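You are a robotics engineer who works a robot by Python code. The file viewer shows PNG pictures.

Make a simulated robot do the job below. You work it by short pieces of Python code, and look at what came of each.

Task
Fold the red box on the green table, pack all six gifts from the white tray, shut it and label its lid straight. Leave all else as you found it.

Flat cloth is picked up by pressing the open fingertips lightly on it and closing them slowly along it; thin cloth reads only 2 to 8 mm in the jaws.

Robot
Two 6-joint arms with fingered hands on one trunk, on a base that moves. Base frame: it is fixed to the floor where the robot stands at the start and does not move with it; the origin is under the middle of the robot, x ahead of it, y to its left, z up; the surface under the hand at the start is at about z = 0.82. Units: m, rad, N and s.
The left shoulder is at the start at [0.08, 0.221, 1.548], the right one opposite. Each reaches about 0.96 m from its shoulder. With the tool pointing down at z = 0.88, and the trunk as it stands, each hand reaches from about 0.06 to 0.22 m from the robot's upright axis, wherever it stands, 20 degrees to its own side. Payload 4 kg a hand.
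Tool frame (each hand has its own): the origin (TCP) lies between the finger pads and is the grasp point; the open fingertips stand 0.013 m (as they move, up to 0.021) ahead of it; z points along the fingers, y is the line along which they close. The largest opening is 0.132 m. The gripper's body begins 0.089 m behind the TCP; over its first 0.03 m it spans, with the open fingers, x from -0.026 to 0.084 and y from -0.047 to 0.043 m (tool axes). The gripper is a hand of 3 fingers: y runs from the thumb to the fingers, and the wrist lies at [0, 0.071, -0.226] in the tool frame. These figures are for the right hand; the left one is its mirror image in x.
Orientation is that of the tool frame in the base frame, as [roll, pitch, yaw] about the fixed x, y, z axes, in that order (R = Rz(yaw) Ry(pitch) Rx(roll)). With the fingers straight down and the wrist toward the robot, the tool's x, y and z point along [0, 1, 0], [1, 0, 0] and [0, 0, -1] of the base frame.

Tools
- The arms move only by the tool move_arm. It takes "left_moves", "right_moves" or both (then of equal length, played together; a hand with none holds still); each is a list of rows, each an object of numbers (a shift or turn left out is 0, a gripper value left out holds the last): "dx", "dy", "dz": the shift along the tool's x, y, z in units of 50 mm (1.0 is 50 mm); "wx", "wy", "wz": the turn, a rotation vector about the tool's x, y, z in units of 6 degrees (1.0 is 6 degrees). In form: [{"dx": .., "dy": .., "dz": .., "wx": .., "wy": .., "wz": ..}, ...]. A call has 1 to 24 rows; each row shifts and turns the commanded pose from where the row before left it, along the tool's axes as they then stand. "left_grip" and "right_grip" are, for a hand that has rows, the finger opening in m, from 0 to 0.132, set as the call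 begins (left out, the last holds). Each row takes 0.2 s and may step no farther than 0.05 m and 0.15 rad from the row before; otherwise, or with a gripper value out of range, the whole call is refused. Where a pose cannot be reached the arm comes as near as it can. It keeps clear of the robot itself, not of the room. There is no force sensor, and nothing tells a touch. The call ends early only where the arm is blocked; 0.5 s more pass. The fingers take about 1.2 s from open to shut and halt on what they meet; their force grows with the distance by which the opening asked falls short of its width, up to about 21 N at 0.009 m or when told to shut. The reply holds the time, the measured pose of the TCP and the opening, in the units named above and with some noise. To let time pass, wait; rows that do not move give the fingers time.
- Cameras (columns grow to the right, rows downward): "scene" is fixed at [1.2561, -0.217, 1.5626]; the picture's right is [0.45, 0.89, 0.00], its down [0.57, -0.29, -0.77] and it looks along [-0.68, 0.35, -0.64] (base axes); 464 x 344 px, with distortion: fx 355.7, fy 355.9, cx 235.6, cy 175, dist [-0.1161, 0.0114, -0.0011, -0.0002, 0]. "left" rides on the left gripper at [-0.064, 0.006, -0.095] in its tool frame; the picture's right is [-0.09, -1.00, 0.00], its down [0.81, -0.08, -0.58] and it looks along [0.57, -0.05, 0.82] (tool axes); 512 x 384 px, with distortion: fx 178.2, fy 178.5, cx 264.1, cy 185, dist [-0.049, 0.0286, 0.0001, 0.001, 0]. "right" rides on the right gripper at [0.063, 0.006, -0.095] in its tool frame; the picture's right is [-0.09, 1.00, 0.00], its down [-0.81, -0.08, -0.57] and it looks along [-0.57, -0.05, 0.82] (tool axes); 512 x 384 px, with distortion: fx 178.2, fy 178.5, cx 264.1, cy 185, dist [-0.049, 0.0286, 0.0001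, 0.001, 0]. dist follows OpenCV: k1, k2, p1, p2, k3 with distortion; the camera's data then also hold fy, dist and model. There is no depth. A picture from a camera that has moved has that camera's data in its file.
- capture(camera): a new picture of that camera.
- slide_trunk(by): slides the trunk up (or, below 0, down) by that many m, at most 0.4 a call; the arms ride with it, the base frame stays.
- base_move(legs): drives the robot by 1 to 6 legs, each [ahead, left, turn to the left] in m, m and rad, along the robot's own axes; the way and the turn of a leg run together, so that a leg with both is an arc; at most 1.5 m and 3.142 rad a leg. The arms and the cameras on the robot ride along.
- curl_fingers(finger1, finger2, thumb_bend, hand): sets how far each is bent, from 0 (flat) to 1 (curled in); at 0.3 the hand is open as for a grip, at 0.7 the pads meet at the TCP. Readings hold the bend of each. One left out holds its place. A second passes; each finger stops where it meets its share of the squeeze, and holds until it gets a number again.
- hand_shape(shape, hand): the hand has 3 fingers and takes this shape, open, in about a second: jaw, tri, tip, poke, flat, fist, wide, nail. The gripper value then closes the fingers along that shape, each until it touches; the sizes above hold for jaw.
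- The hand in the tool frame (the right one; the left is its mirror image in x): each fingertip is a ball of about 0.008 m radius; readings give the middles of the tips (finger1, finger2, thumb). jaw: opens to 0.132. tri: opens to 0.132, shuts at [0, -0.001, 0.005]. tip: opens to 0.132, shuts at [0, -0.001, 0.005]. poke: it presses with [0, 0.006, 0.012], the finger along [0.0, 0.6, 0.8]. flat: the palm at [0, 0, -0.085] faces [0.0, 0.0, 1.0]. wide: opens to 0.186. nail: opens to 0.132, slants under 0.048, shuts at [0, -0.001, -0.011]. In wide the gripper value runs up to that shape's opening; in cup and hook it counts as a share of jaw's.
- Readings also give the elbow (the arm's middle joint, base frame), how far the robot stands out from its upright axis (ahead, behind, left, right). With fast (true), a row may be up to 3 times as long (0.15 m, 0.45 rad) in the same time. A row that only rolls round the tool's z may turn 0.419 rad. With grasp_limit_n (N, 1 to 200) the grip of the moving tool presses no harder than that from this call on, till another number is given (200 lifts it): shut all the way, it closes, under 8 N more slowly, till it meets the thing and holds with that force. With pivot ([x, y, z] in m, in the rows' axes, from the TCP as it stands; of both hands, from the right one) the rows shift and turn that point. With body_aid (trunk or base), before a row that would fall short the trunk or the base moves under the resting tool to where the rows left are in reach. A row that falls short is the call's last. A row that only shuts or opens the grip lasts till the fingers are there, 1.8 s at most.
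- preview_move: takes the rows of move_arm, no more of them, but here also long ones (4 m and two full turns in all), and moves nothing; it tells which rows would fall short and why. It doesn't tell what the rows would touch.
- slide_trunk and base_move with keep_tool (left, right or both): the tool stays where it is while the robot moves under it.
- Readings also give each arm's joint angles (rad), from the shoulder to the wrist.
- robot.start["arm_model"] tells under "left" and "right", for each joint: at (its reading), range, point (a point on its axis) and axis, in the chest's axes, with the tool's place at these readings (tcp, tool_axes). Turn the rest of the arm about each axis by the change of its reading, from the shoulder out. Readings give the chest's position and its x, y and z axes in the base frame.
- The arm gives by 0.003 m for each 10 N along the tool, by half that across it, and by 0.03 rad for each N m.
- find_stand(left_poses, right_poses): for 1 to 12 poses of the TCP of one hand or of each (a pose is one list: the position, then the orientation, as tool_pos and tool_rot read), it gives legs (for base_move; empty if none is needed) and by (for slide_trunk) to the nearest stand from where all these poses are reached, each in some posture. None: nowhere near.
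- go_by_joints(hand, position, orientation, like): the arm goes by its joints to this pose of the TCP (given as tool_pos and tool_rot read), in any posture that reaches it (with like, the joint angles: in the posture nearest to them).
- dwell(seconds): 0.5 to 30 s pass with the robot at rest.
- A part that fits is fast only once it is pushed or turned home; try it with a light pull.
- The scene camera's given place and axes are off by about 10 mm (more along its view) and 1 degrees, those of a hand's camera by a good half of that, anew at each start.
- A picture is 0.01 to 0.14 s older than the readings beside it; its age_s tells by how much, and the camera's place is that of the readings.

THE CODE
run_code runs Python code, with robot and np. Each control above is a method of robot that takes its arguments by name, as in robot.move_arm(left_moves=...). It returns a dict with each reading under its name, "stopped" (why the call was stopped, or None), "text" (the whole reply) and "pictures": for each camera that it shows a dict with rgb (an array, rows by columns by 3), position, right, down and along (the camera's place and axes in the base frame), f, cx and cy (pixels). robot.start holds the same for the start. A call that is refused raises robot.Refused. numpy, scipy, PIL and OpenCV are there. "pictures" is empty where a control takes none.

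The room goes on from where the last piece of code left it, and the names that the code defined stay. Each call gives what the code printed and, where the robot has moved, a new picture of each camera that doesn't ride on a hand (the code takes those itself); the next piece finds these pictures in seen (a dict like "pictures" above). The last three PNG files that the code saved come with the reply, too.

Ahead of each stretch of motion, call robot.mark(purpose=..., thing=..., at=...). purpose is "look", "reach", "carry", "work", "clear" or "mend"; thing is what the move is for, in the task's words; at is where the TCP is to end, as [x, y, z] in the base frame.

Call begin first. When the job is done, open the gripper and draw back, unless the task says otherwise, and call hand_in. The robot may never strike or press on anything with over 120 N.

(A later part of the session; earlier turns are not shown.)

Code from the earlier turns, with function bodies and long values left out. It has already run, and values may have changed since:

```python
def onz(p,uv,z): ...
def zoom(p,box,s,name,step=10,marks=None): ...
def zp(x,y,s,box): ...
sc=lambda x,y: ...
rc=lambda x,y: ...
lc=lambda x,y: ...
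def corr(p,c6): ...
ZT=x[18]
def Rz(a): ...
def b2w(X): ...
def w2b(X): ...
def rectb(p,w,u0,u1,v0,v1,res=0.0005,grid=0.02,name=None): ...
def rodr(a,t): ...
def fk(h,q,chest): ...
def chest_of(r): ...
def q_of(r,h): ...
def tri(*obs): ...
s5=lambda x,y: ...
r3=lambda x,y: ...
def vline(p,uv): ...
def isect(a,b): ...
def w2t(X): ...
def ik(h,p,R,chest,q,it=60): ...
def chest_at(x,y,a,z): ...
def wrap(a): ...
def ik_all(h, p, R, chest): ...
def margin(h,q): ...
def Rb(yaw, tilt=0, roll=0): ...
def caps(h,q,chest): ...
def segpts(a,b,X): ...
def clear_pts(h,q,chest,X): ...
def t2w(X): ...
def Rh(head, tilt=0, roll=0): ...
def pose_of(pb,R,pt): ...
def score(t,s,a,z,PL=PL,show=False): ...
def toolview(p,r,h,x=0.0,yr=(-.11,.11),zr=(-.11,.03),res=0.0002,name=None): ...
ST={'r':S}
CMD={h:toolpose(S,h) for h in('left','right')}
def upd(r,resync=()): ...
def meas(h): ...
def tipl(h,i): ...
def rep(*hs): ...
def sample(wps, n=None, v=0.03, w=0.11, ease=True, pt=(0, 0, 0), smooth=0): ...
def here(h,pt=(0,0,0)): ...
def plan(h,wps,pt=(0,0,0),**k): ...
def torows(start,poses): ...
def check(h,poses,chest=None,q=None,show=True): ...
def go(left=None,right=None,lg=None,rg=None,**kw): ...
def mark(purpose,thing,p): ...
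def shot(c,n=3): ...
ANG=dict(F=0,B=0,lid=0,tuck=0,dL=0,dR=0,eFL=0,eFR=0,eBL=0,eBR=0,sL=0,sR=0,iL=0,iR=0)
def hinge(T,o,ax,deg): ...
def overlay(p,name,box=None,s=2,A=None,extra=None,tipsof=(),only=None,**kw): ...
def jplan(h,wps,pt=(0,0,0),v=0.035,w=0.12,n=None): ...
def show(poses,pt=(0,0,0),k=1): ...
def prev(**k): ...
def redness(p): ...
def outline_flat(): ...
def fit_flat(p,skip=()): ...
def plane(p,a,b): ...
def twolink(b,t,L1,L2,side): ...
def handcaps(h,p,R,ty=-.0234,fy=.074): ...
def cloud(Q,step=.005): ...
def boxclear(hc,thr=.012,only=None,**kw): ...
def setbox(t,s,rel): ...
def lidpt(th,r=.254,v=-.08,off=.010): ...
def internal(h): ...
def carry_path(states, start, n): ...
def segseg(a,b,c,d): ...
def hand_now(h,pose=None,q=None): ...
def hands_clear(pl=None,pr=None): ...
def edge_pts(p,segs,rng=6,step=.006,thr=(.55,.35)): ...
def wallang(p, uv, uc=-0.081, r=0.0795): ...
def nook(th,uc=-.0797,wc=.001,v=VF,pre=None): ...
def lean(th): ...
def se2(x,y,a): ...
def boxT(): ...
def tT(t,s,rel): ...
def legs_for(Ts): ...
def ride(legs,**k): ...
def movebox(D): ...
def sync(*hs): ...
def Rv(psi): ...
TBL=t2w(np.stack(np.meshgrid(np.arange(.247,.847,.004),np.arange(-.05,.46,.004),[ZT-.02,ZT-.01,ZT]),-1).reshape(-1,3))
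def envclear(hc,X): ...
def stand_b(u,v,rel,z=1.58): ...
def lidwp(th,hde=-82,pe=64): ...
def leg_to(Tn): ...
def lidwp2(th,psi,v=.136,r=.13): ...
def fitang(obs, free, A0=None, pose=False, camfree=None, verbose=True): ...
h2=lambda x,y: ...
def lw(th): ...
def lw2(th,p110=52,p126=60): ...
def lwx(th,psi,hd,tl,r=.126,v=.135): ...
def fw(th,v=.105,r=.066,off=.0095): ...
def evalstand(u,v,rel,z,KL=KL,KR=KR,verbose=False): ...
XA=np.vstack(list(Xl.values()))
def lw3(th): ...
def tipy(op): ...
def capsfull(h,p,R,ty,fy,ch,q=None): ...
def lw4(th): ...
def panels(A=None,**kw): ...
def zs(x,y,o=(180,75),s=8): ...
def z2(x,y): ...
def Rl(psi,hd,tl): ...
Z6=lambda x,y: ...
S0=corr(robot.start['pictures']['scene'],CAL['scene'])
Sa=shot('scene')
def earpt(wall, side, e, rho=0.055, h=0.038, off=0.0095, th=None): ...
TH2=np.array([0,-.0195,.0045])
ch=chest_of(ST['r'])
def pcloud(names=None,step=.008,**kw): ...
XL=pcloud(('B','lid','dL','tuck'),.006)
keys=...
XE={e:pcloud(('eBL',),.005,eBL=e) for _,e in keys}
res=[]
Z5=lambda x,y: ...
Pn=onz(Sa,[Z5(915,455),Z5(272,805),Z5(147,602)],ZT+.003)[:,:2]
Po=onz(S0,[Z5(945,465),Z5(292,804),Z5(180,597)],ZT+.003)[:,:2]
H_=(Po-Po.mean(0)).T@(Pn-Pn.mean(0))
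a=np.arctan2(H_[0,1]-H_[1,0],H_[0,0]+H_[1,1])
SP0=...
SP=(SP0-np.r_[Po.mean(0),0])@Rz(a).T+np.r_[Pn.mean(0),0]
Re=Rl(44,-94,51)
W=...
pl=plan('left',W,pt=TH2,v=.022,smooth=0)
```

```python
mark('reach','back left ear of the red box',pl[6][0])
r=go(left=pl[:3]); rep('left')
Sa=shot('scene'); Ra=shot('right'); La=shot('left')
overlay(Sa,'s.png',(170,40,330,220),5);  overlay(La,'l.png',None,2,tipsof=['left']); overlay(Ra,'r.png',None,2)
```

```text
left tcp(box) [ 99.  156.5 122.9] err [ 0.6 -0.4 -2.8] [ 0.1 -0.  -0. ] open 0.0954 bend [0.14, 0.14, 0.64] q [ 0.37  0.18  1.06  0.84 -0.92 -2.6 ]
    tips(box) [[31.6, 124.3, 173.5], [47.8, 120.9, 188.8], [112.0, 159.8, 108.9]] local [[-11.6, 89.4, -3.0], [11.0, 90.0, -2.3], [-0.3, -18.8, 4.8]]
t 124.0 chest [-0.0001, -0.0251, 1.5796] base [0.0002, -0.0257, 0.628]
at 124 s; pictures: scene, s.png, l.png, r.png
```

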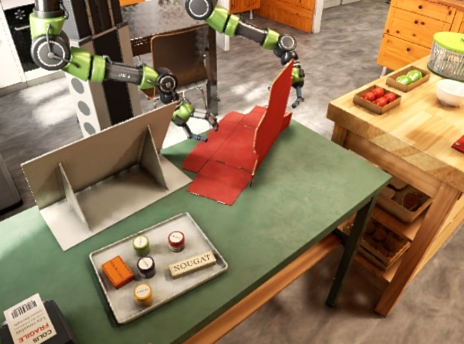

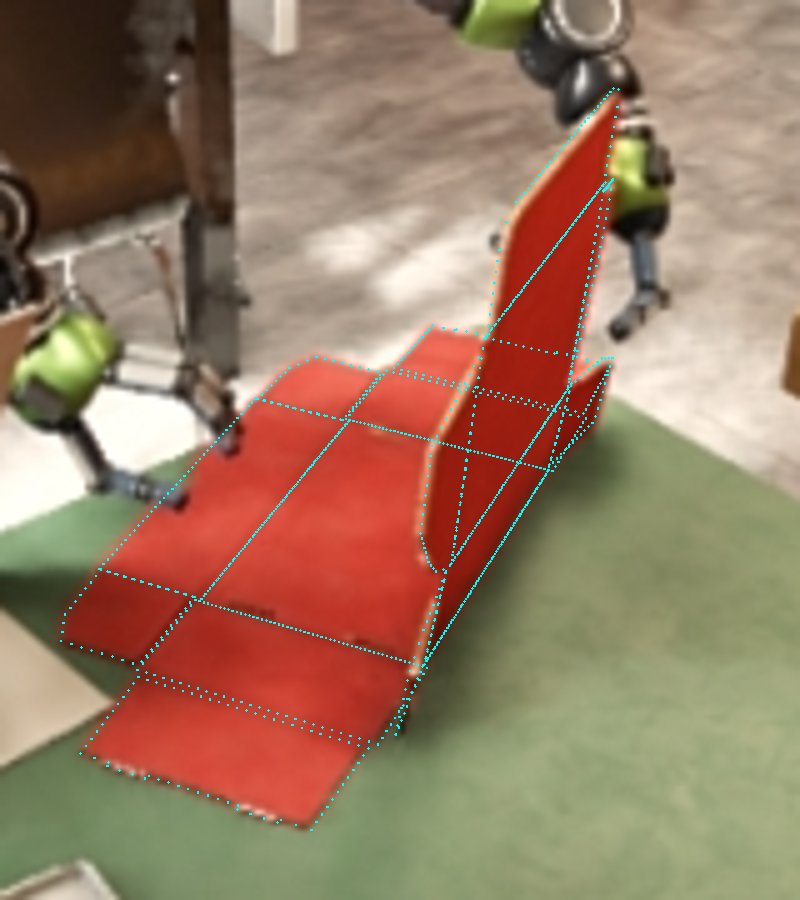

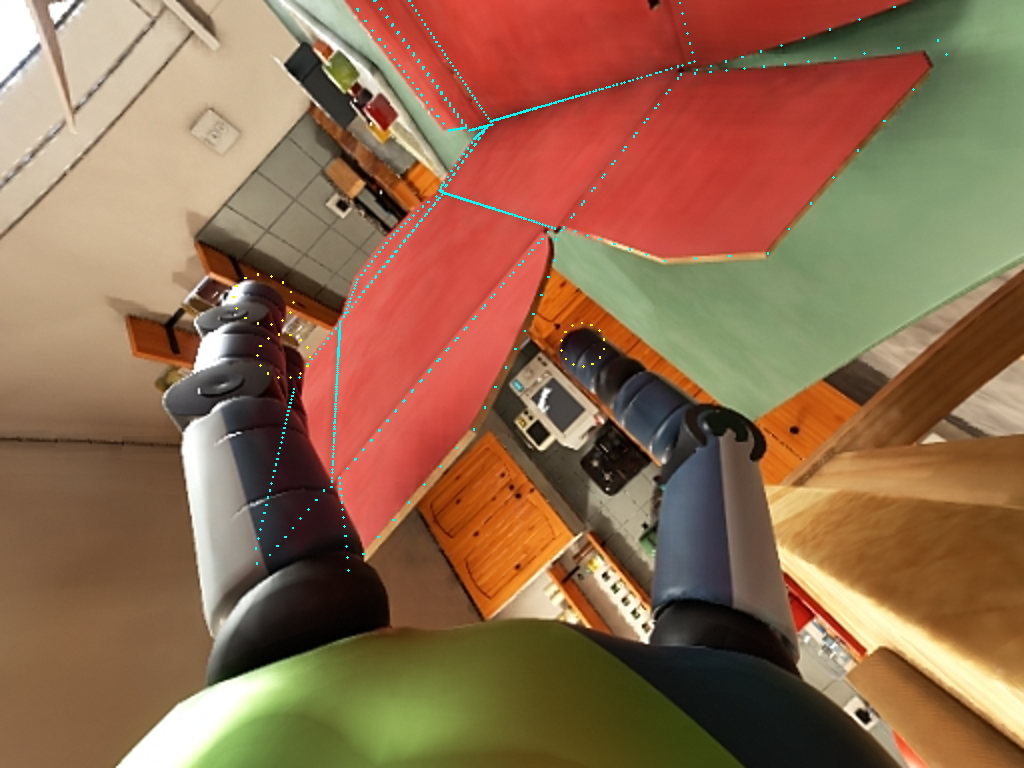

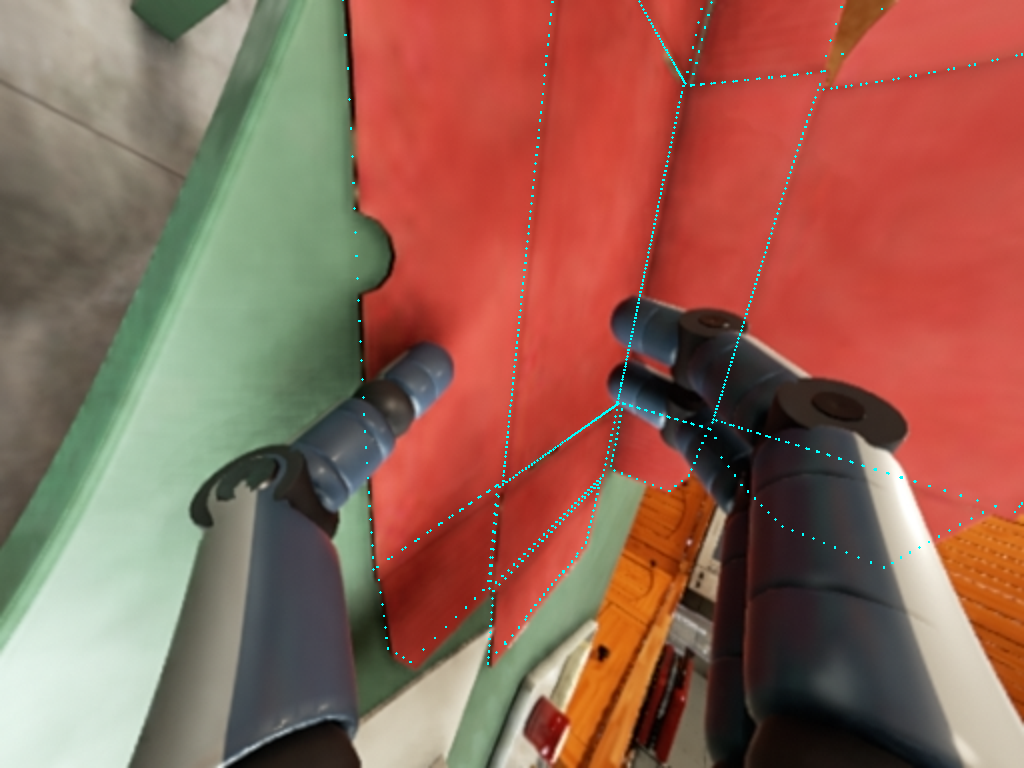

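```python
mark('work','back left ear of the red box',pl[-1][0])
r=go(left=pl[3:13]); rep()
Sa=shot('scene'); Ra=shot('right'); La=shot('left')
overlay(Sa,'s.png',(170,40,330,220),5,eBL=124);  overlay(La,'l.png',None,2,tipsof=['left'],eBL=124); overlay(Ra,'r.png',None,2,eBL=124)
```

```text
left tcp(box) [22.2 93.5 56.3] err [-1.6  2.4 -1.8] [-0.1  0.2  0.2] open 0.0965 bend [0.14, 0.14, 0.64] q [ 0.12 -0.14  1.27  0.56 -0.46 -2.21]
    tips(box) [[-38.2, 40.3, 97.2], [-22.0, 37.9, 112.8], [35.5, 102.3, 42.6]] local [[-11.6, 89.4, -3.0], [11.0, 90.0, -2.3], [-0.5, -20.4, 5.2]]
right tcp(box) [-129.4  -30.5   42.8] err [-2.   1.2  7.8] [ 0.2  0.4 -0. ] open 0.051 bend [0.55, 0.55, 0.54] q [-0.87 -0.32  1.52 -0.13 -0.99  0.56]
    tips(box) [[-110.9, -11.2, 66.7], [-102.7, -33.6, 66.6], [-145.6, -35.3, 13.1]] local [[12.4, 33.3, 5.0], [-11.4, 33.6, 5.4], [0.6, -33.9, 4.0]]
t 126.6 chest [0.0004, -0.026, 1.5789] base [0.0001, -0.0257, 0.628]
at 127 s; pictures: scene, s.png, l.png, r.png
```

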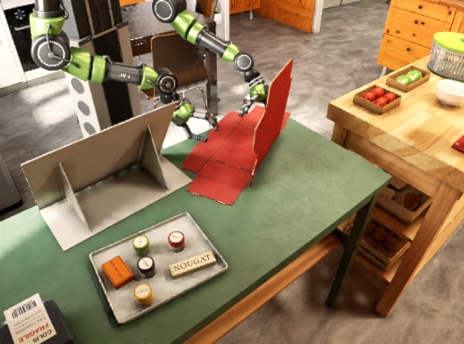

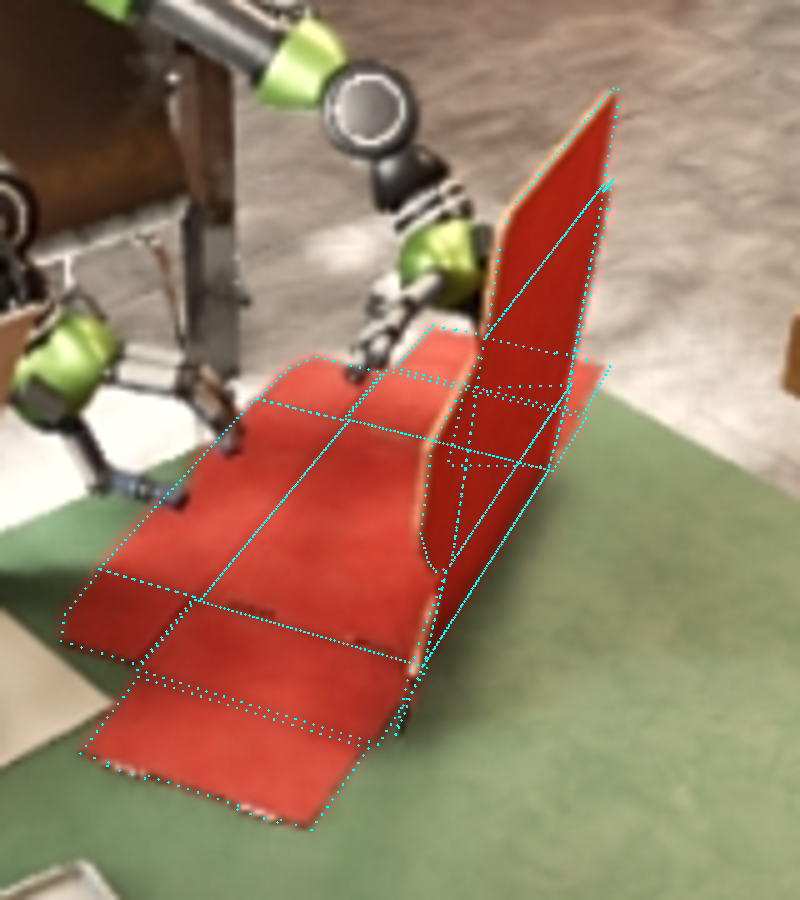

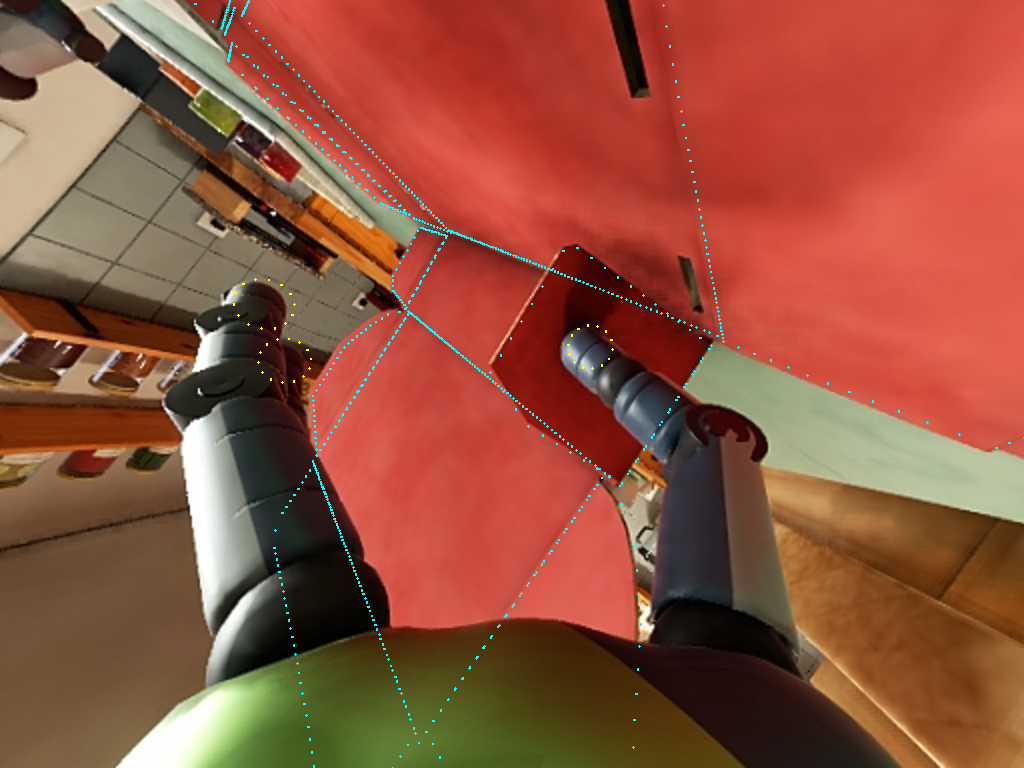

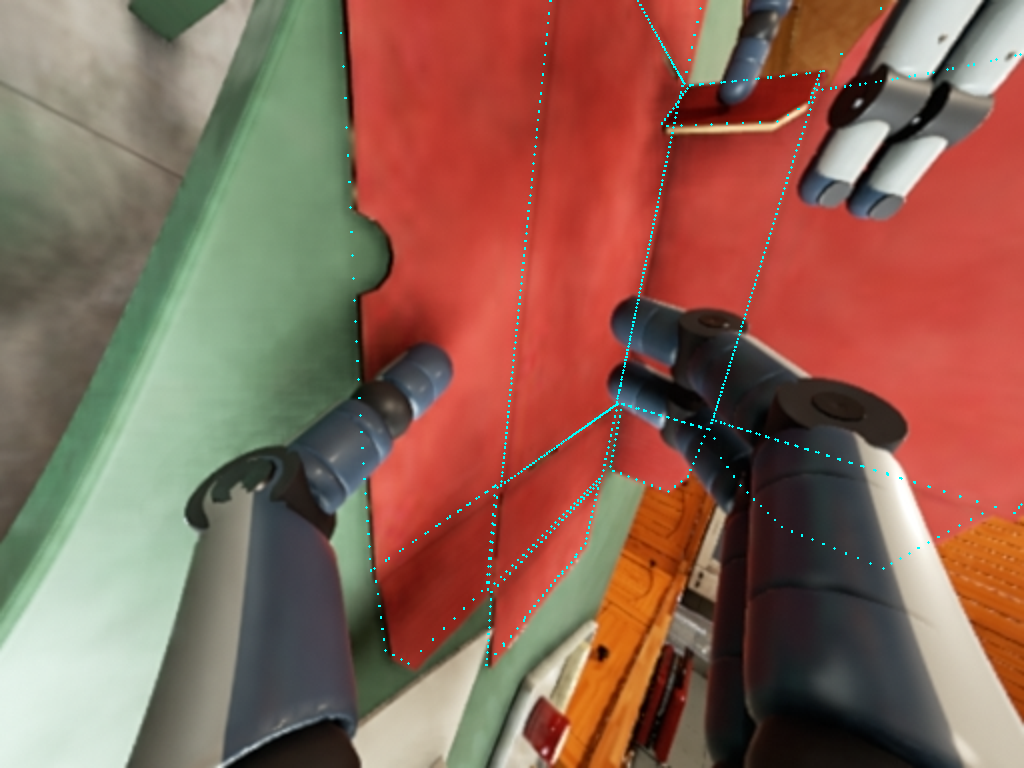

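```python
pl=plan('left',[(earpt('B','L',e),Re) for e in(138,151)],pt=TH2,v=.015)
r=go(left=pl); rep('left')
Ra=shot('right'); La=shot('left'); overlay(Ra,'r0.png',(280,0,440,110),5,eBL=150)
pl=plan('left',[(earpt('B','L',e),Re) for e in(130,110,90,70)],pt=TH2,v=.022)
mark('clear','back left ear of the red box',pl[-1][0])
r=go(left=pl); rep('left')
Ra=shot('right'); La=shot('left')
overlay(La,'l.png',None,2,tipsof=['left'],eBL=85); overlay(Ra,'r.png',(280,0,440,110),5,eBL=85)
```

```text
left tcp(box) [38.6 72.  55.4] err [-0.2  2.3 -0.6] [-0.1  0.2  0.1] open 0.0955 bend [0.14, 0.14, 0.64] q [ 0.05 -0.09  1.22  0.48 -0.42 -2.08]
    tips(box) [[-21.9, 19.0, 96.3], [-5.7, 16.6, 111.9], [50.7, 80.2, 43.5]] local [[-11.6, 89.4, -3.0], [11.0, 90.0, -2.3], [0.0, -18.4, 4.3]]
t 127.8 chest [0.0004, -0.0263, 1.5789] base [0.0001, -0.0258, 0.628]
left tcp(box) [ 25.2 139.9  58.6] err [-0.2 -1.1  0.7] [-0.2  0.1  0.1] open 0.0954 bend [0.14, 0.14, 0.64] q [ 0.28 -0.11  1.25  0.71 -0.55 -2.45]
    tips(box) [[-35.2, 86.9, 99.6], [-19.0, 84.5, 115.2], [37.4, 148.1, 46.7]] local [[-11.6, 89.4, -3.0], [11.0, 90.0, -2.3], [0.0, -18.4, 4.3]]
t 129.7 chest [0.0004, -0.0261, 1.5789] base [0.0002, -0.0257, 0.628]
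at 130 s; pictures: scene, r0.png, l.png, r.png
```

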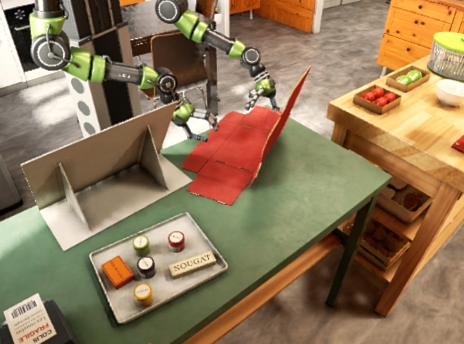

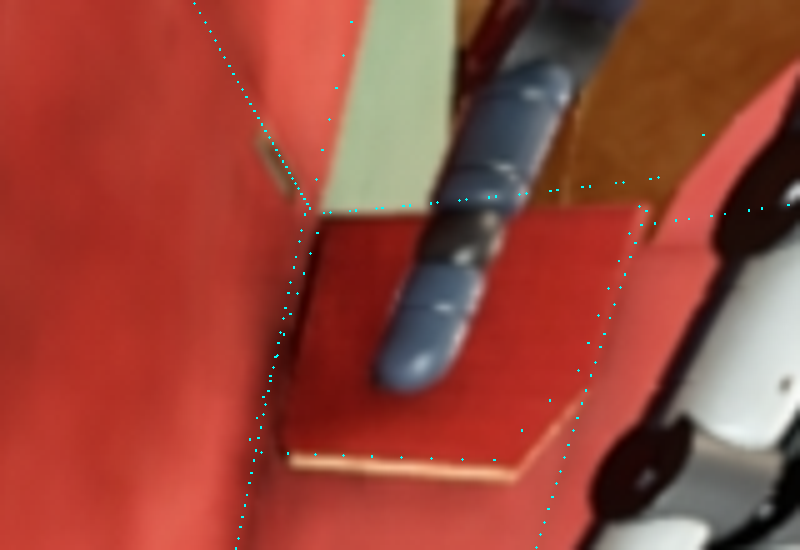

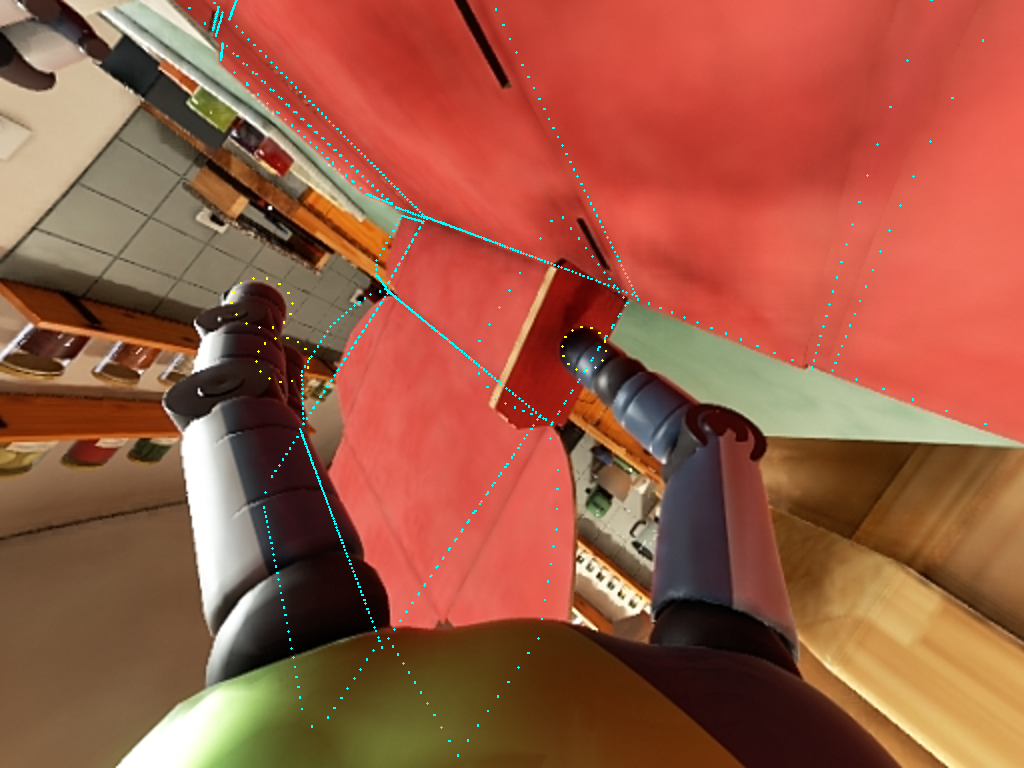

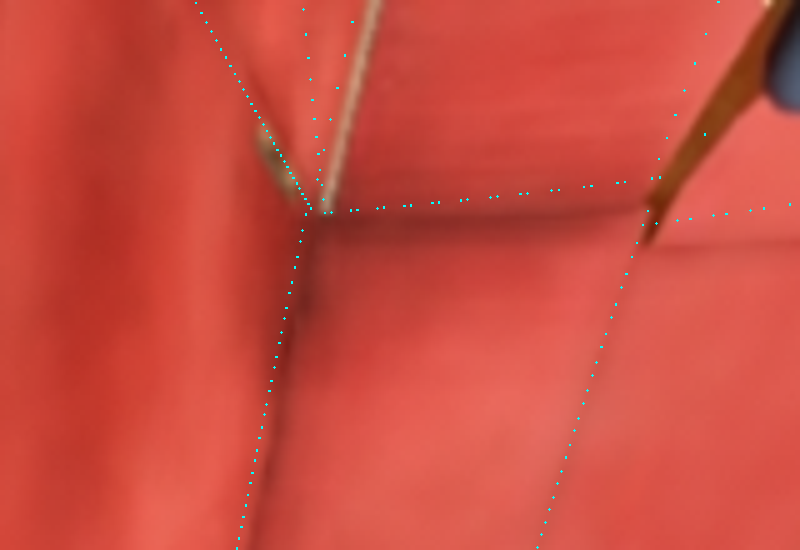

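```python
obs=[(La,'eBL',3,z2(494,404)),(La,'eBL',2,z2(552,265)),(La,'eBL',5,z2(553,424)),(Ra,'B',2,zs(648,208,(280,0),5)),(La,'B',1,z2(385,283))]
A3=fitang(obs,['B','eBL'],dict(ANG,B=71,eBL=70)); ANG.update(B=A3['B'])
pl=plan('left',[(earpt('B','L',e,h=.034),Re) for e in(58,46)],pt=TH2,v=.015)
mark('clear','back left ear of the red box',pl[-1][0])
r=go(left=pl); rep('left')
Ra=shot('right'); La=shot('left'); Sa=shot('scene')
overlay(La,'l.png',None,2,tipsof=['left'],eBL=60); overlay(Sa,'s.png',(170,40,330,220),5,eBL=60)
```

```text
{'B': (73.9, 0.9), 'eBL': (74.5, 1.1)} pose [-0.  -0.1 -0. ] res [-1.9  0.7  1.6 -0.9  1.  -0.7 -0.3 -0.4  2.1  3. ]
left tcp(box) [ 46.1 157.7  57. ] err [ 0.3 -0.6  1.7] [-0.2  0.1  0.2] open 0.0954 bend [0.14, 0.14, 0.64] q [ 0.32 -0.04  1.18  0.74 -0.57 -2.51]
    tips(box) [[-14.3, 104.6, 98.0], [1.9, 102.3, 113.6], [58.3, 165.9, 45.1]] local [[-11.6, 89.4, -3.0], [11.0, 90.0, -2.3], [0.0, -18.4, 4.3]]
t 130.6 chest [0.0006, -0.0257, 1.5789] base [0.0001, -0.0257, 0.628]
at 131 s; pictures: scene, l.png, s.png
```

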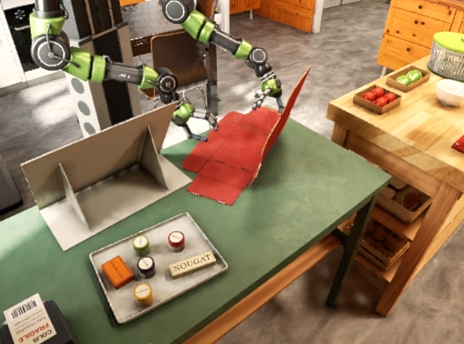

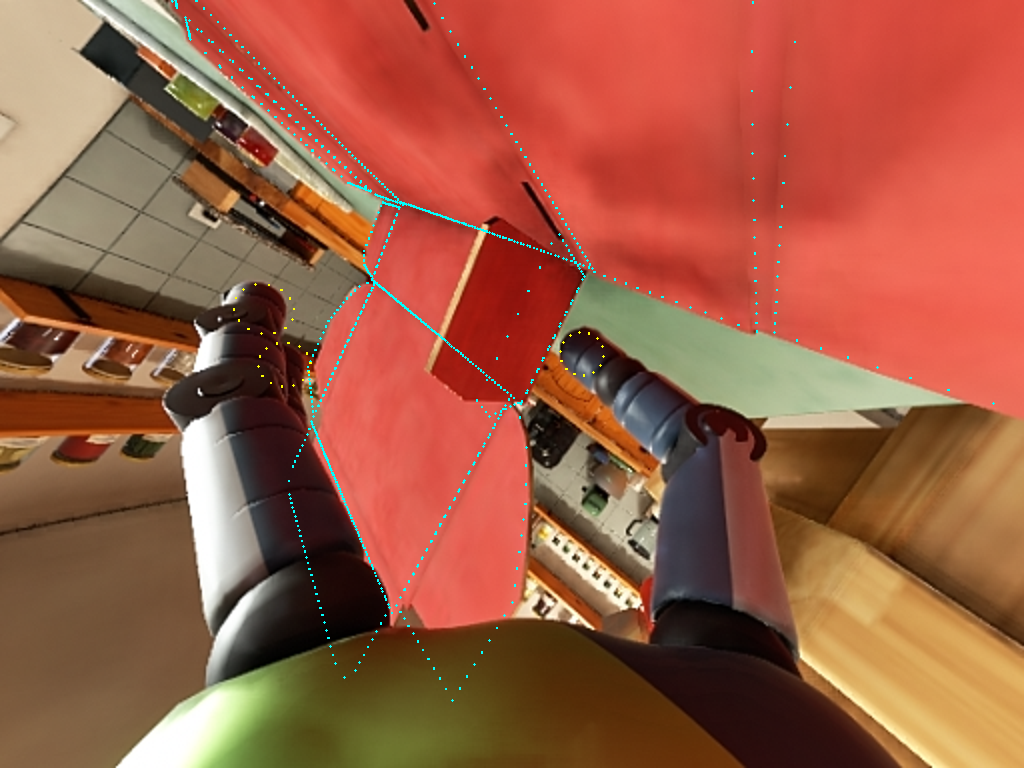

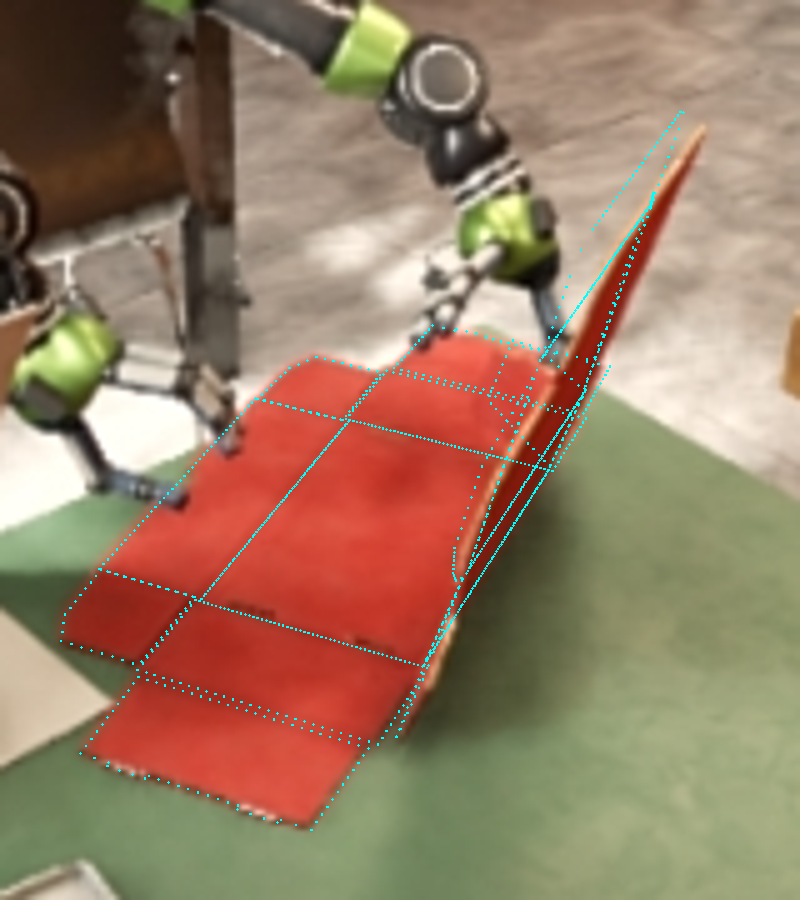

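```python
Z5b=lambda x,y:zs(x,y,(170,40),5)
obs=[(La,'eBL',3,z2(429,371)),(La,'eBL',2,z2(484,226)),(La,'eBL',4,z2(465,399)),(La,'eBL',5,z2(514,403)),(La,'B',1,z2(372,281)),(Sa,'tuck',5,Z5b(704,127)),(Sa,'eBR',3,Z5b(432,690))]
A3=fitang(obs,['B','eBL','lid','eBR'],dict(ANG,B=71,eBL=70))
overlay(La,'l.png',(150,80,330,230),5,A=A3)
```

```text
{'B': (72.7, 0.8), 'eBL': (75.9, 1.3), 'lid': (1.8, 1.3), 'eBR': (-12.5, 2.1)} pose [-0.  -0.1 -0. ] res [-0.8  0.7  1.1 -0.2 -1.7  0.3  2.3 -0.8  0.2 -0.2  0.1 -0.3  0.2 -0.6]
at 131 s; pictures: l.png
```

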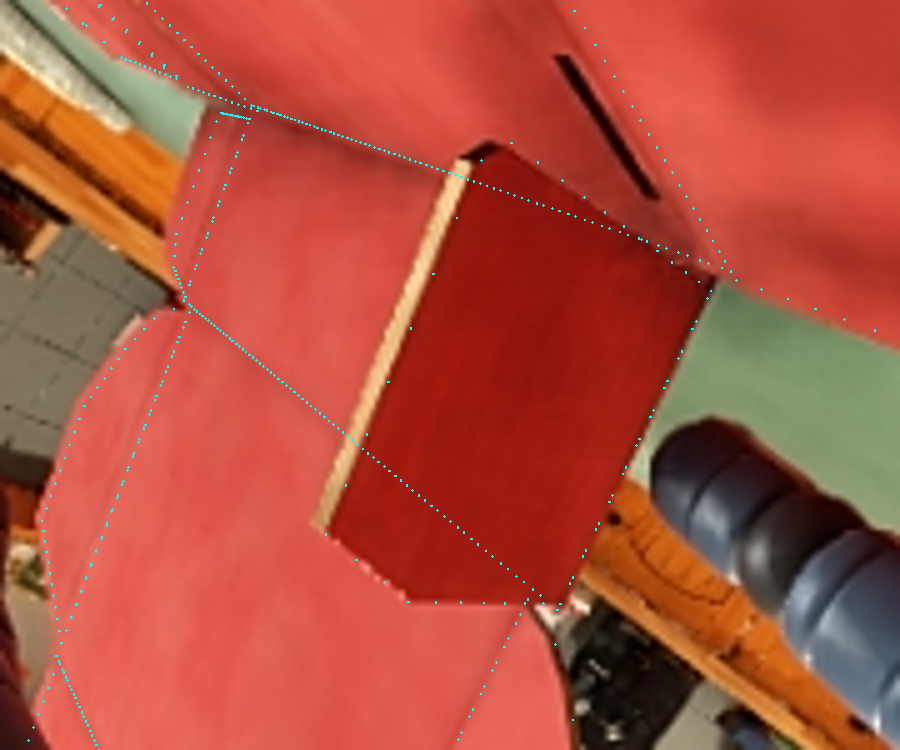

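```python
ANG.update(B=72.7,eBL=75.5,lid=2,eBR=-10)
ch=chest_of(ST['r'])
XF=np.vstack([pcloud(('F','eFL','eFR'),.01,F=a,eFL=e,eFR=e) for a,e in((60,0),(90,0),(110,0),(130,-5),(148,-28))])
XLid=np.vstack([pcloud(('B','lid','dL','dR','tuck','eBL','eBR'),.01,B=b) for b in(73,85)])
LK=[pose_of(fw(146,.10,.064),Rh(-50,48),TH2),pose_of((-.06,.075,.04),Rh(-85,55),TH2)]
LC=[capsfull('left',*k,-.0195,.09,ch)[0] for k in LK]
def pairclear(A,B): return min((round(float(segseg(a,b,c,d)-r-s),3),ka,kb) for ka,(a,b,r) in A.items() for kb,(c,d,s) in B.items())
res=[]
for u in(.02,.04):
 for v in(-.05,-.075,-.1):
  for hd in(40,60,80):
    for tl in(15,25,35):
        op=.04; pt=np.array([0,-tipy(op),.004]); p,R=pose_of((u,v,.012),Rh(hd,tl),pt); hc,q=capsfull('right',p,R,-tipy(op),tipy(op),ch)
        if hc is None: continue
        m=margin('right',q)
        if m<.15: continue
        a=envclear(hc,XF);b=envclear(hc,XLid);c=clear_pts('right',q,ch,SP); d=min(pairclear(hc,l) for l in LC)
        res.append((round(min(a[0],b[0],c-.015,d[0]-.01),3),u,v,hd,tl,a,b,round(float(c),3),d,np.round(q,2).tolist()))
for x in sorted(res,reverse=True)[:10]: print(x)
```

```text
(0.02, 0.02, -0.1, 80, 25, (0.02, 'th1'), (0.025, 'pack'), 0.051, (0.069, 'f0a', 'f1b'), [-0.35, 0.29, 0.94, -0.24, -1.36, -1.03])
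(0.015, 0.02, -0.05, 80, 25, (0.015, 'th1'), (0.02, 'wrist'), 0.084, (0.031, 'f0a', 'f1b'), [-0.45, 0.35, 0.84, -0.22, -1.35, -0.93])
(0.015, 0.02, -0.075, 80, 25, (0.015, 'th1'), (0.021, 'wrist'), 0.067, (0.048, 'f0a', 'f1b'), [-0.4, 0.32, 0.9, -0.23, -1.36, -0.98])
(0.014, 0.02, -0.05, 80, 35, (0.014, 'th1'), (0.029, 'pack'), 0.053, (0.033, 'f0a', 'f1b'), [-0.37, 0.28, 0.94, -0.08, -1.26, -1.05])
(0.013, 0.02, -0.075, 80, 35, (0.013, 'th1'), (0.029, 'pack'), 0.036, (0.054, 'f0a', 'f1b'), [-0.32, 0.25, 0.98, -0.08, -1.27, -1.1])
(0.012, 0.02, -0.1, 80, 15, (0.019, 'th1'), (0.012, 'wrist'), 0.081, (0.066, 'f0a', 'f1b'), [-0.43, 0.38, 0.8, -0.37, -1.43, -0.91])
(0.01, 0.02, -0.075, 80, 15, (0.016, 'th1'), (0.01, 'wrist'), 0.099, (0.044, 'cam', 'f0b'), [-0.48, 0.42, 0.73, -0.36, -1.42, -0.86])
(0.009, 0.04, -0.05, 80, 35, (0.031, 'cam'), (0.009, 'pack'), 0.059, (0.04, 'f0a', 'f1b'), [-0.36, 0.35, 0.83, -0.08, -1.23, -1.06])
(0.009, 0.04, -0.075, 80, 35, (0.031, 'cam'), (0.009, 'pack'), 0.043, (0.06, 'f0a', 'f1b'), [-0.31, 0.32, 0.87, -0.08, -1.24, -1.11])
(0.009, 0.04, -0.1, 80, 35, (0.031, 'cam'), (0.009, 'pack'), 0.029, (0.081, 'f0a', 'f1b'), [-0.25, 0.3, 0.9, -0.09, -1.24, -1.16])
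at 131 s; pictures: none, as the robot has not moved
```

```python
op=.04; TR4=np.array([0,-tipy(op),.004]); Rhold=Rh(82,26)
pr=plan('right',[((-.135,-.033,.028),Rh(22,52)),((-.07,-.045,.04),Rh(48,38)),((.005,-.083,.036),Rh(76,28)),((.024,-.095,.02),Rhold),((.024,-.095,.005),Rhold)],pt=TR4,v=.03,w=.12,smooth=1)
Rk=Rh(-38,48)
pl=plan('left',[((.035,.185,.058),Rl(38,-90,51)),((-.07,.185,.065),Rl(18,-68,50)),((-.165,.155,.045),Rl(3,-45,48)),((-.19,.138,.012),Rk),((-.186,.136,-.012),Rk)],pt=TH2,v=.03,w=.12,smooth=1)
print(len(pr),len(pl)); n=max(len(pr),len(pl))
check('right',pr); check('left',pl); prev(left=pl,right=pr); hands_clear(pl,pr); show(pr,TR4); show(pl,TH2)
XA=pcloud(None,.008)
print([envclear(hand_now('left',x),XA) for x in pl]); print([envclear(hand_now('left',x),TBL)[0] for x in pl[-5:]])
print([envclear(hand_now('right',x),XLid)[0] for x in pr]);print([envclear(hand_now('right',x),SP)[0] for x in pr])
```

```text
13 14
right 13 rows: ik err 0.0000 margin 0.54 max step 0.19 stand clear 0.050 (row 4) min|q6| 1.02 end q [-0.35  0.31  0.88 -0.23 -1.31 -1.06]
left 14 rows: ik err 0.0000 margin 0.55 max step 0.18 stand clear 0.276 (row 13) min|q6| 0.64 end q [ 0.08 -0.53  1.56  0.11 -0.93 -0.76]
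Traceback (most recent call last):
  File "code111", line 7, in <module>
    check('right',pr); check('left',pl); prev(left=pl,right=pr); hands_clear(pl,pr); show(pr,TR4); show(pl,TH2)
                                         ~~~~^^^^^^^^^^^^^^^^^^
  File "code20", line 16, in prev
    r=robot.preview_move(**{h+'_moves':torows(CMD[h],ps[:24]) for h,ps in k.items()}); print(r['text'].split('fingertips')[0])
Refused: give rows for one hand, or as many for the one as for the other
at 131 s; pictures: none, as the robot has not moved
```

```python
def prev(**k):
    n=max(len(v) for v in k.values()); k={h:list(v)+[v[-1]]*(n-len(v)) for h,v in k.items()}
    r=robot.preview_move(**{h+'_moves':torows(CMD[h],ps[:24]) for h,ps in k.items()}); print(r['text'].split('fingertips')[0])
prev(left=pl,right=pr); hands_clear(pl,pr); show(pr,TR4); show(pl,TH2)
XA=pcloud(None,.008)
print([envclear(hand_now('left',x),XA) for x in pl]); print([envclear(hand_now('left',x),TBL)[0] for x in pl[-5:]])
print([envclear(hand_now('right',x),XLid)[0] for x in pr]);print([envclear(hand_now('right',x),SP)[0] for x in pr])
```

```text
left hand would fall short: row 9, 10, 11, 12 (row 9: the arm would meet the robot's body; short by 0.013 m and 0.07 rad; another posture of the arm reaches the last pose; with body_aid the robot looks for a place from which the rows are in reach)
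left 
hands clear (0.103, 4, 'f1b', 'f0a')
[[-135, -35, 20], [-126, -35, 28], [-113, -37, 32], [-99, -40, 35], [-85, -42, 37], [-70, -46, 39], [-55, -53, 39], [-39, -61, 38], [-23, -69, 37], [-7, -77, 36], [9, -86, 30], [20, -93, 18], [24, -95, 5]]
[[48, 175, 50], [31, 182, 56], [10, 185, 60], [-13, 185, 61], [-36, 185, 63], [-59, 184, 63], [-81, 181, 62], [-103, 175, 58], [-125, 168, 53], [-146, 161, 48], [-166, 153, 38], [-180, 144, 21], [-186, 138, 2], [-186, 136, -12]]
[(0.03, 'th2'), (0.033, 'th2'), (0.035, 'th2'), (0.045, 'th2'), (0.051, 'th1'), (0.051, 'th1'), (0.053, 'th2'), (0.049, 'th2'), (0.045, 'th1'), (0.039, 'th2'), (0.03, 'th2'), (0.022, 'th2'), (0.019, 'th2'), (0.021, 'th2')]
[0.048, 0.049, 0.047, 0.045, 0.044]
[0.172, 0.162, 0.148, 0.134, 0.12, 0.107, 0.094, 0.081, 0.068, 0.056, 0.038, 0.024, 0.02]
[0.073, 0.072, 0.072, 0.067, 0.063, 0.063, 0.066, 0.06, 0.056, 0.054, 0.054, 0.054, 0.051]
at 131 s; pictures: scene
```

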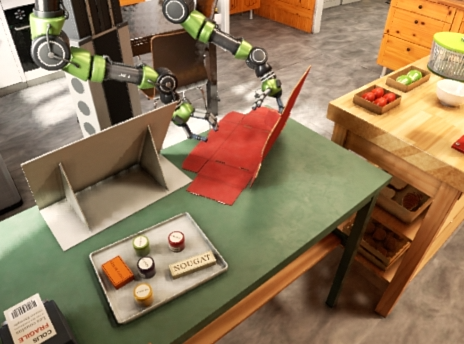

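```python
Rk=Rh(-26,42)
pl=plan('left',[((.035,.182,.058),Rl(36,-86,48)),((-.06,.172,.065),Rl(14,-55,42)),((-.16,.145,.045),Rl(2,-30,40)),((-.189,.133,.012),Rk),((-.186,.131,-.012),Rk)],pt=TH2,v=.03,w=.12,smooth=1)
check('left',pl); prev(left=pl,right=pr); hands_clear(pl,pr)
print([envclear(hand_now('left',x),XA)[0] for x in pl])
p,R=pose_of((-.154,.115,-.012),Rk,TH2); hc=handcaps('left',p,R,-.0195,.09); print(w2b(hc['th2'][0]), w2t(b2w([-.154,.115,0])), envclear(hc,TBL),len(TBL))
```

```text
left 16 rows: ik err 0.0000 margin 0.58 max step 0.19 stand clear 0.250 (row 15) min|q6| 0.60 end q [-0.19 -0.52  1.59  0.01 -1.04 -0.22]
every row is in reach
left 
hands clear (0.088, 5, 'f1b', 'f0a')
[0.028, 0.03, 0.029, 0.029, 0.034, 0.043, 0.054, 0.055, 0.053, 0.049, 0.045, 0.04, 0.03, 0.02, 0.018, 0.02]
[-0.1979  0.1364  0.001 ] [0.2313 0.2328 0.8193] (0.007, 'th2') 57600
at 131 s; pictures: scene
```

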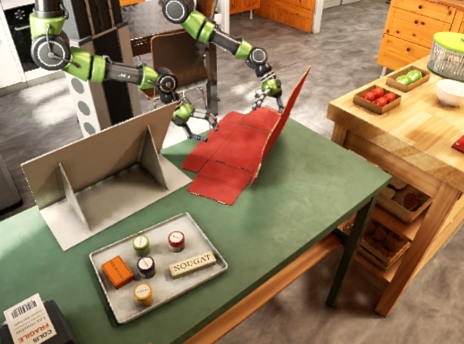

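```python
mark('reach','front wall of the red box',pl[-1][0])
r=go(left=pl,right=pr,rg=op); rep()
Ra=shot('right'); La=shot('left'); Sa=shot('scene')
overlay(La,'l.png',None,2,tipsof=['left']); overlay(Sa,'s.png',(150,40,330,220),5); overlay(Ra,'r.png',None,2)
```

```text
left tcp(box) [-178.   127.5    2.9] err [-2.3  1.6 -1.5] [-0.  -0.2 -0.1] open 0.0954 bend [0.14, 0.14, 0.64] q [-0.22 -0.52  1.59  0.   -1.03 -0.19]
    tips(box) [[-125.4, 88.8, 65.1], [-114.6, 108.7, 65.0], [-187.7, 132.3, -12.6]] local [[-11.6, 89.4, -3.0], [11.0, 90.0, -2.3], [0.0, -18.4, 4.3]]
right tcp(box) [ 25.8 -70.5  28.8] err [-1.5  0.8  7.7] [-0.2  0.3 -0.1] open 0.0373 bend [0.58, 0.58, 0.59] q [-0.35  0.29  0.94 -0.22 -1.35 -1.07]
    tips(box) [[17.6, -42.2, 35.9], [41.9, -44.6, 36.6], [22.3, -91.8, 14.2]] local [[12.2, 27.3, 5.3], [-12.2, 28.6, 5.1], [0.4, -25.7, 3.8]]
t 135.3 chest [-0.0019, -0.0257, 1.5796] base [0.0001, -0.0257, 0.628]
at 135 s; pictures: scene, l.png, s.png, r.png
```

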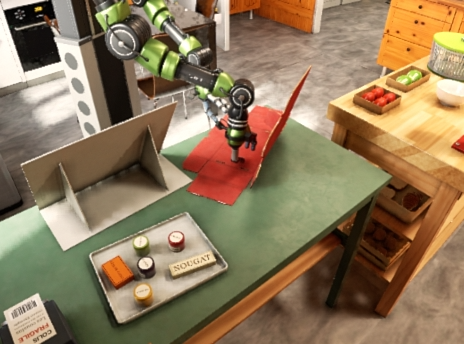

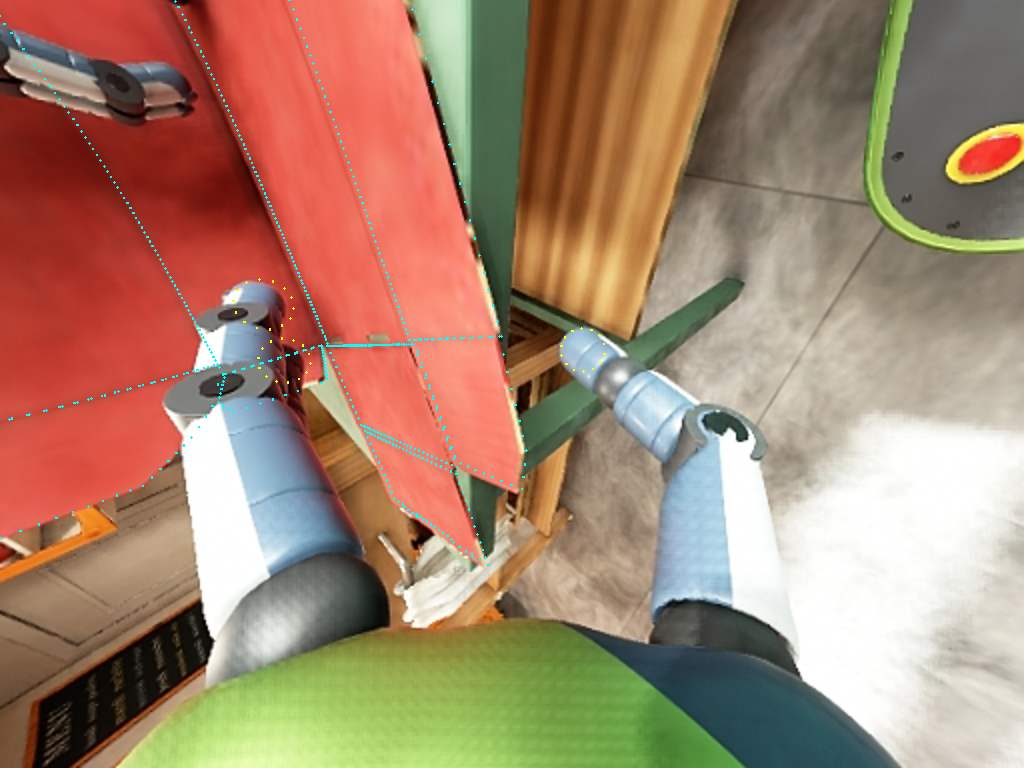

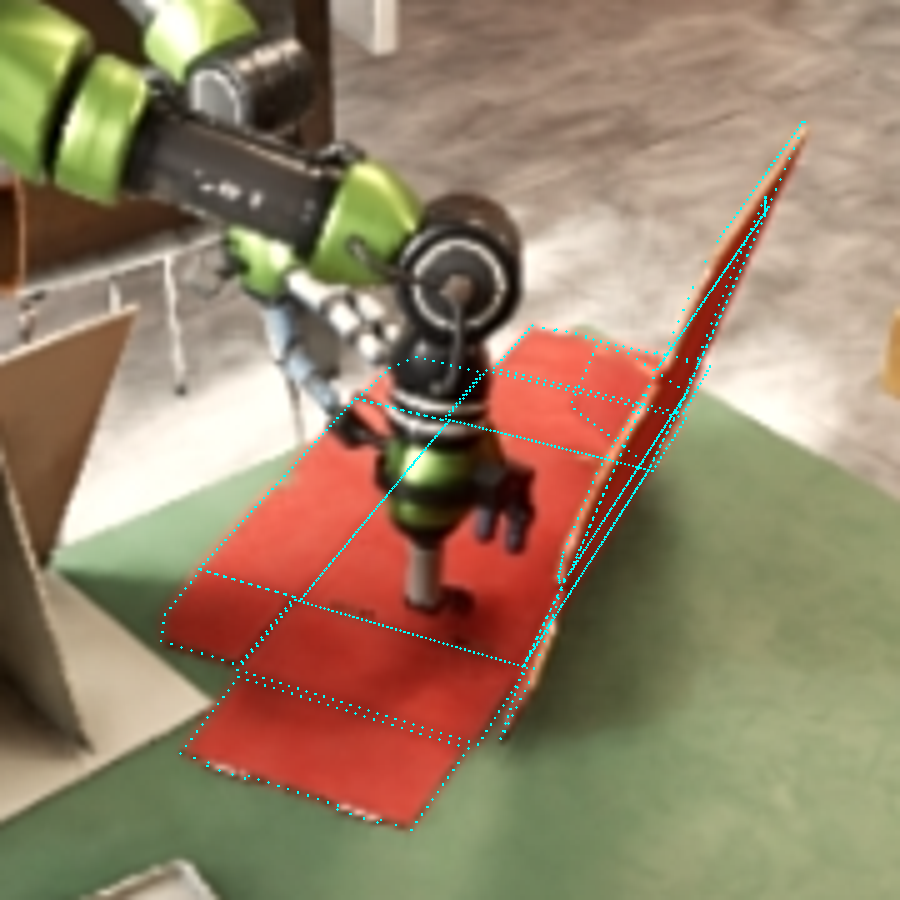

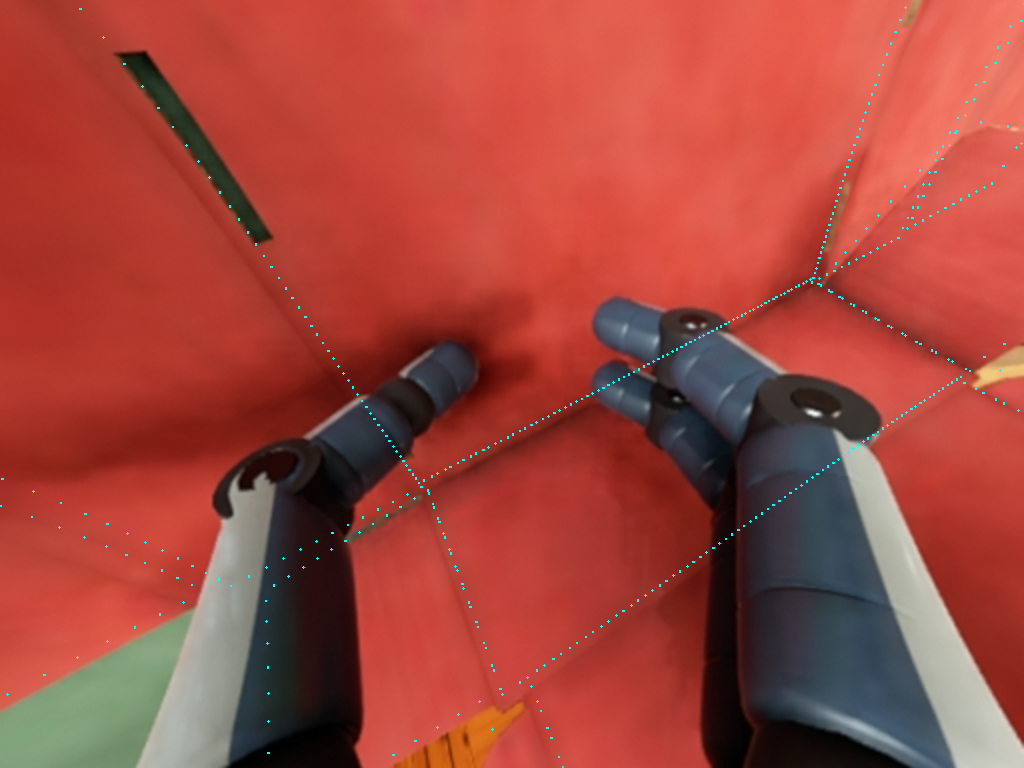

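```python
def fwp(th):
    T=[-3,10,35,90,146]; I=lambda a:np.interp(th,T,a)
    return fw(th,I([.113,.112,.107,.104,.103]),I([.072,.070,.065,.064,.064])),Rh(I([-26,-26,-28,-36,-46]),I([42,43,45,46,46]))
pl1=plan('left',[((-.168,.121,-.014),Rk),fwp(-3)],pt=TH2,v=.016,n=3)
pl2=sample([(b2w(p),R) for p,R in [fwp(t) for t in(-3,6,15,25,35,50,65,80,95,110,122,134,144)]],pt=TH2,v=.016)
pl=pl1+pl2; show(pl,TH2); check('left',pl); prev(left=pl); hands_clear(pl=pl)
print([envclear(hand_now('left',x),TBL)[0] for x in pl[:6]])
for p,R in pl2:
    x=w2b(p+R@TH2); th=np.degrees(np.arctan2(x[2]-.001,-.081-x[0])+np.arcsin(.0095/np.hypot(x[2],x[0]+.081)))
    print(round(th),[c for c in boxclear(handcaps('left',p,R,-.0195,.09),F=th,eFL=-max(0,th-125)*1.2)])
```

```text
[[-175, 125, -13], [-164, 119, -14], [-152, 113, -12], [-152, 113, -6], [-151, 111, 6], [-146, 109, 20], [-138, 107, 32], [-130, 106, 44], [-119, 105, 54], [-106, 105, 60], [-92, 104, 64], [-78, 104, 65], [-63, 104, 63], [-50, 103, 57], [-40, 103, 51], [-35, 103, 46]]
left 16 rows: ik err 0.0000 margin 0.67 max step 0.06 stand clear 0.232 (row 2) min|q6| 1.05 end q [-0.04 -0.2   1.54  0.07 -1.26 -0.73]
every row is in reach
left 
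hands clear (0.067, 15, 'f1b', 'f0a')
[0.029, 0.017, 0.004, 0.004, 0.004, 0.013]
2 [('th2', 'F', -2), ('th2', 'eFL', 0)]
12 [('th2', 'F', 0), ('th2', 'eFL', 2)]
24 [('th2', 'F', 1), ('th2', 'eFL', 4)]
37 [('th2', 'F', 0), ('th2', 'eFL', 8)]
50 [('th2', 'F', 1), ('th2', 'eFL', 9)]
62 [('th2', 'F', 1), ('th2', 'eFL', 10)]
75 [('th2', 'F', 1), ('th2', 'eFL', 10)]
88 [('th2', 'F', 1), ('th2', 'eFL', 11)]
101 [('th2', 'F', 1), ('th2', 'eFL', 11)]
114 [('th2', 'F', 1), ('th2', 'eFL', 11)]
127 [('th2', 'F', 1), ('th2', 'eFL', 11)]
138 [('th2', 'F', 1), ('th2', 'eFL', 11)]
144 [('th2', 'F', 1), ('th2', 'eFL', 10)]
at 135 s; pictures: scene
```

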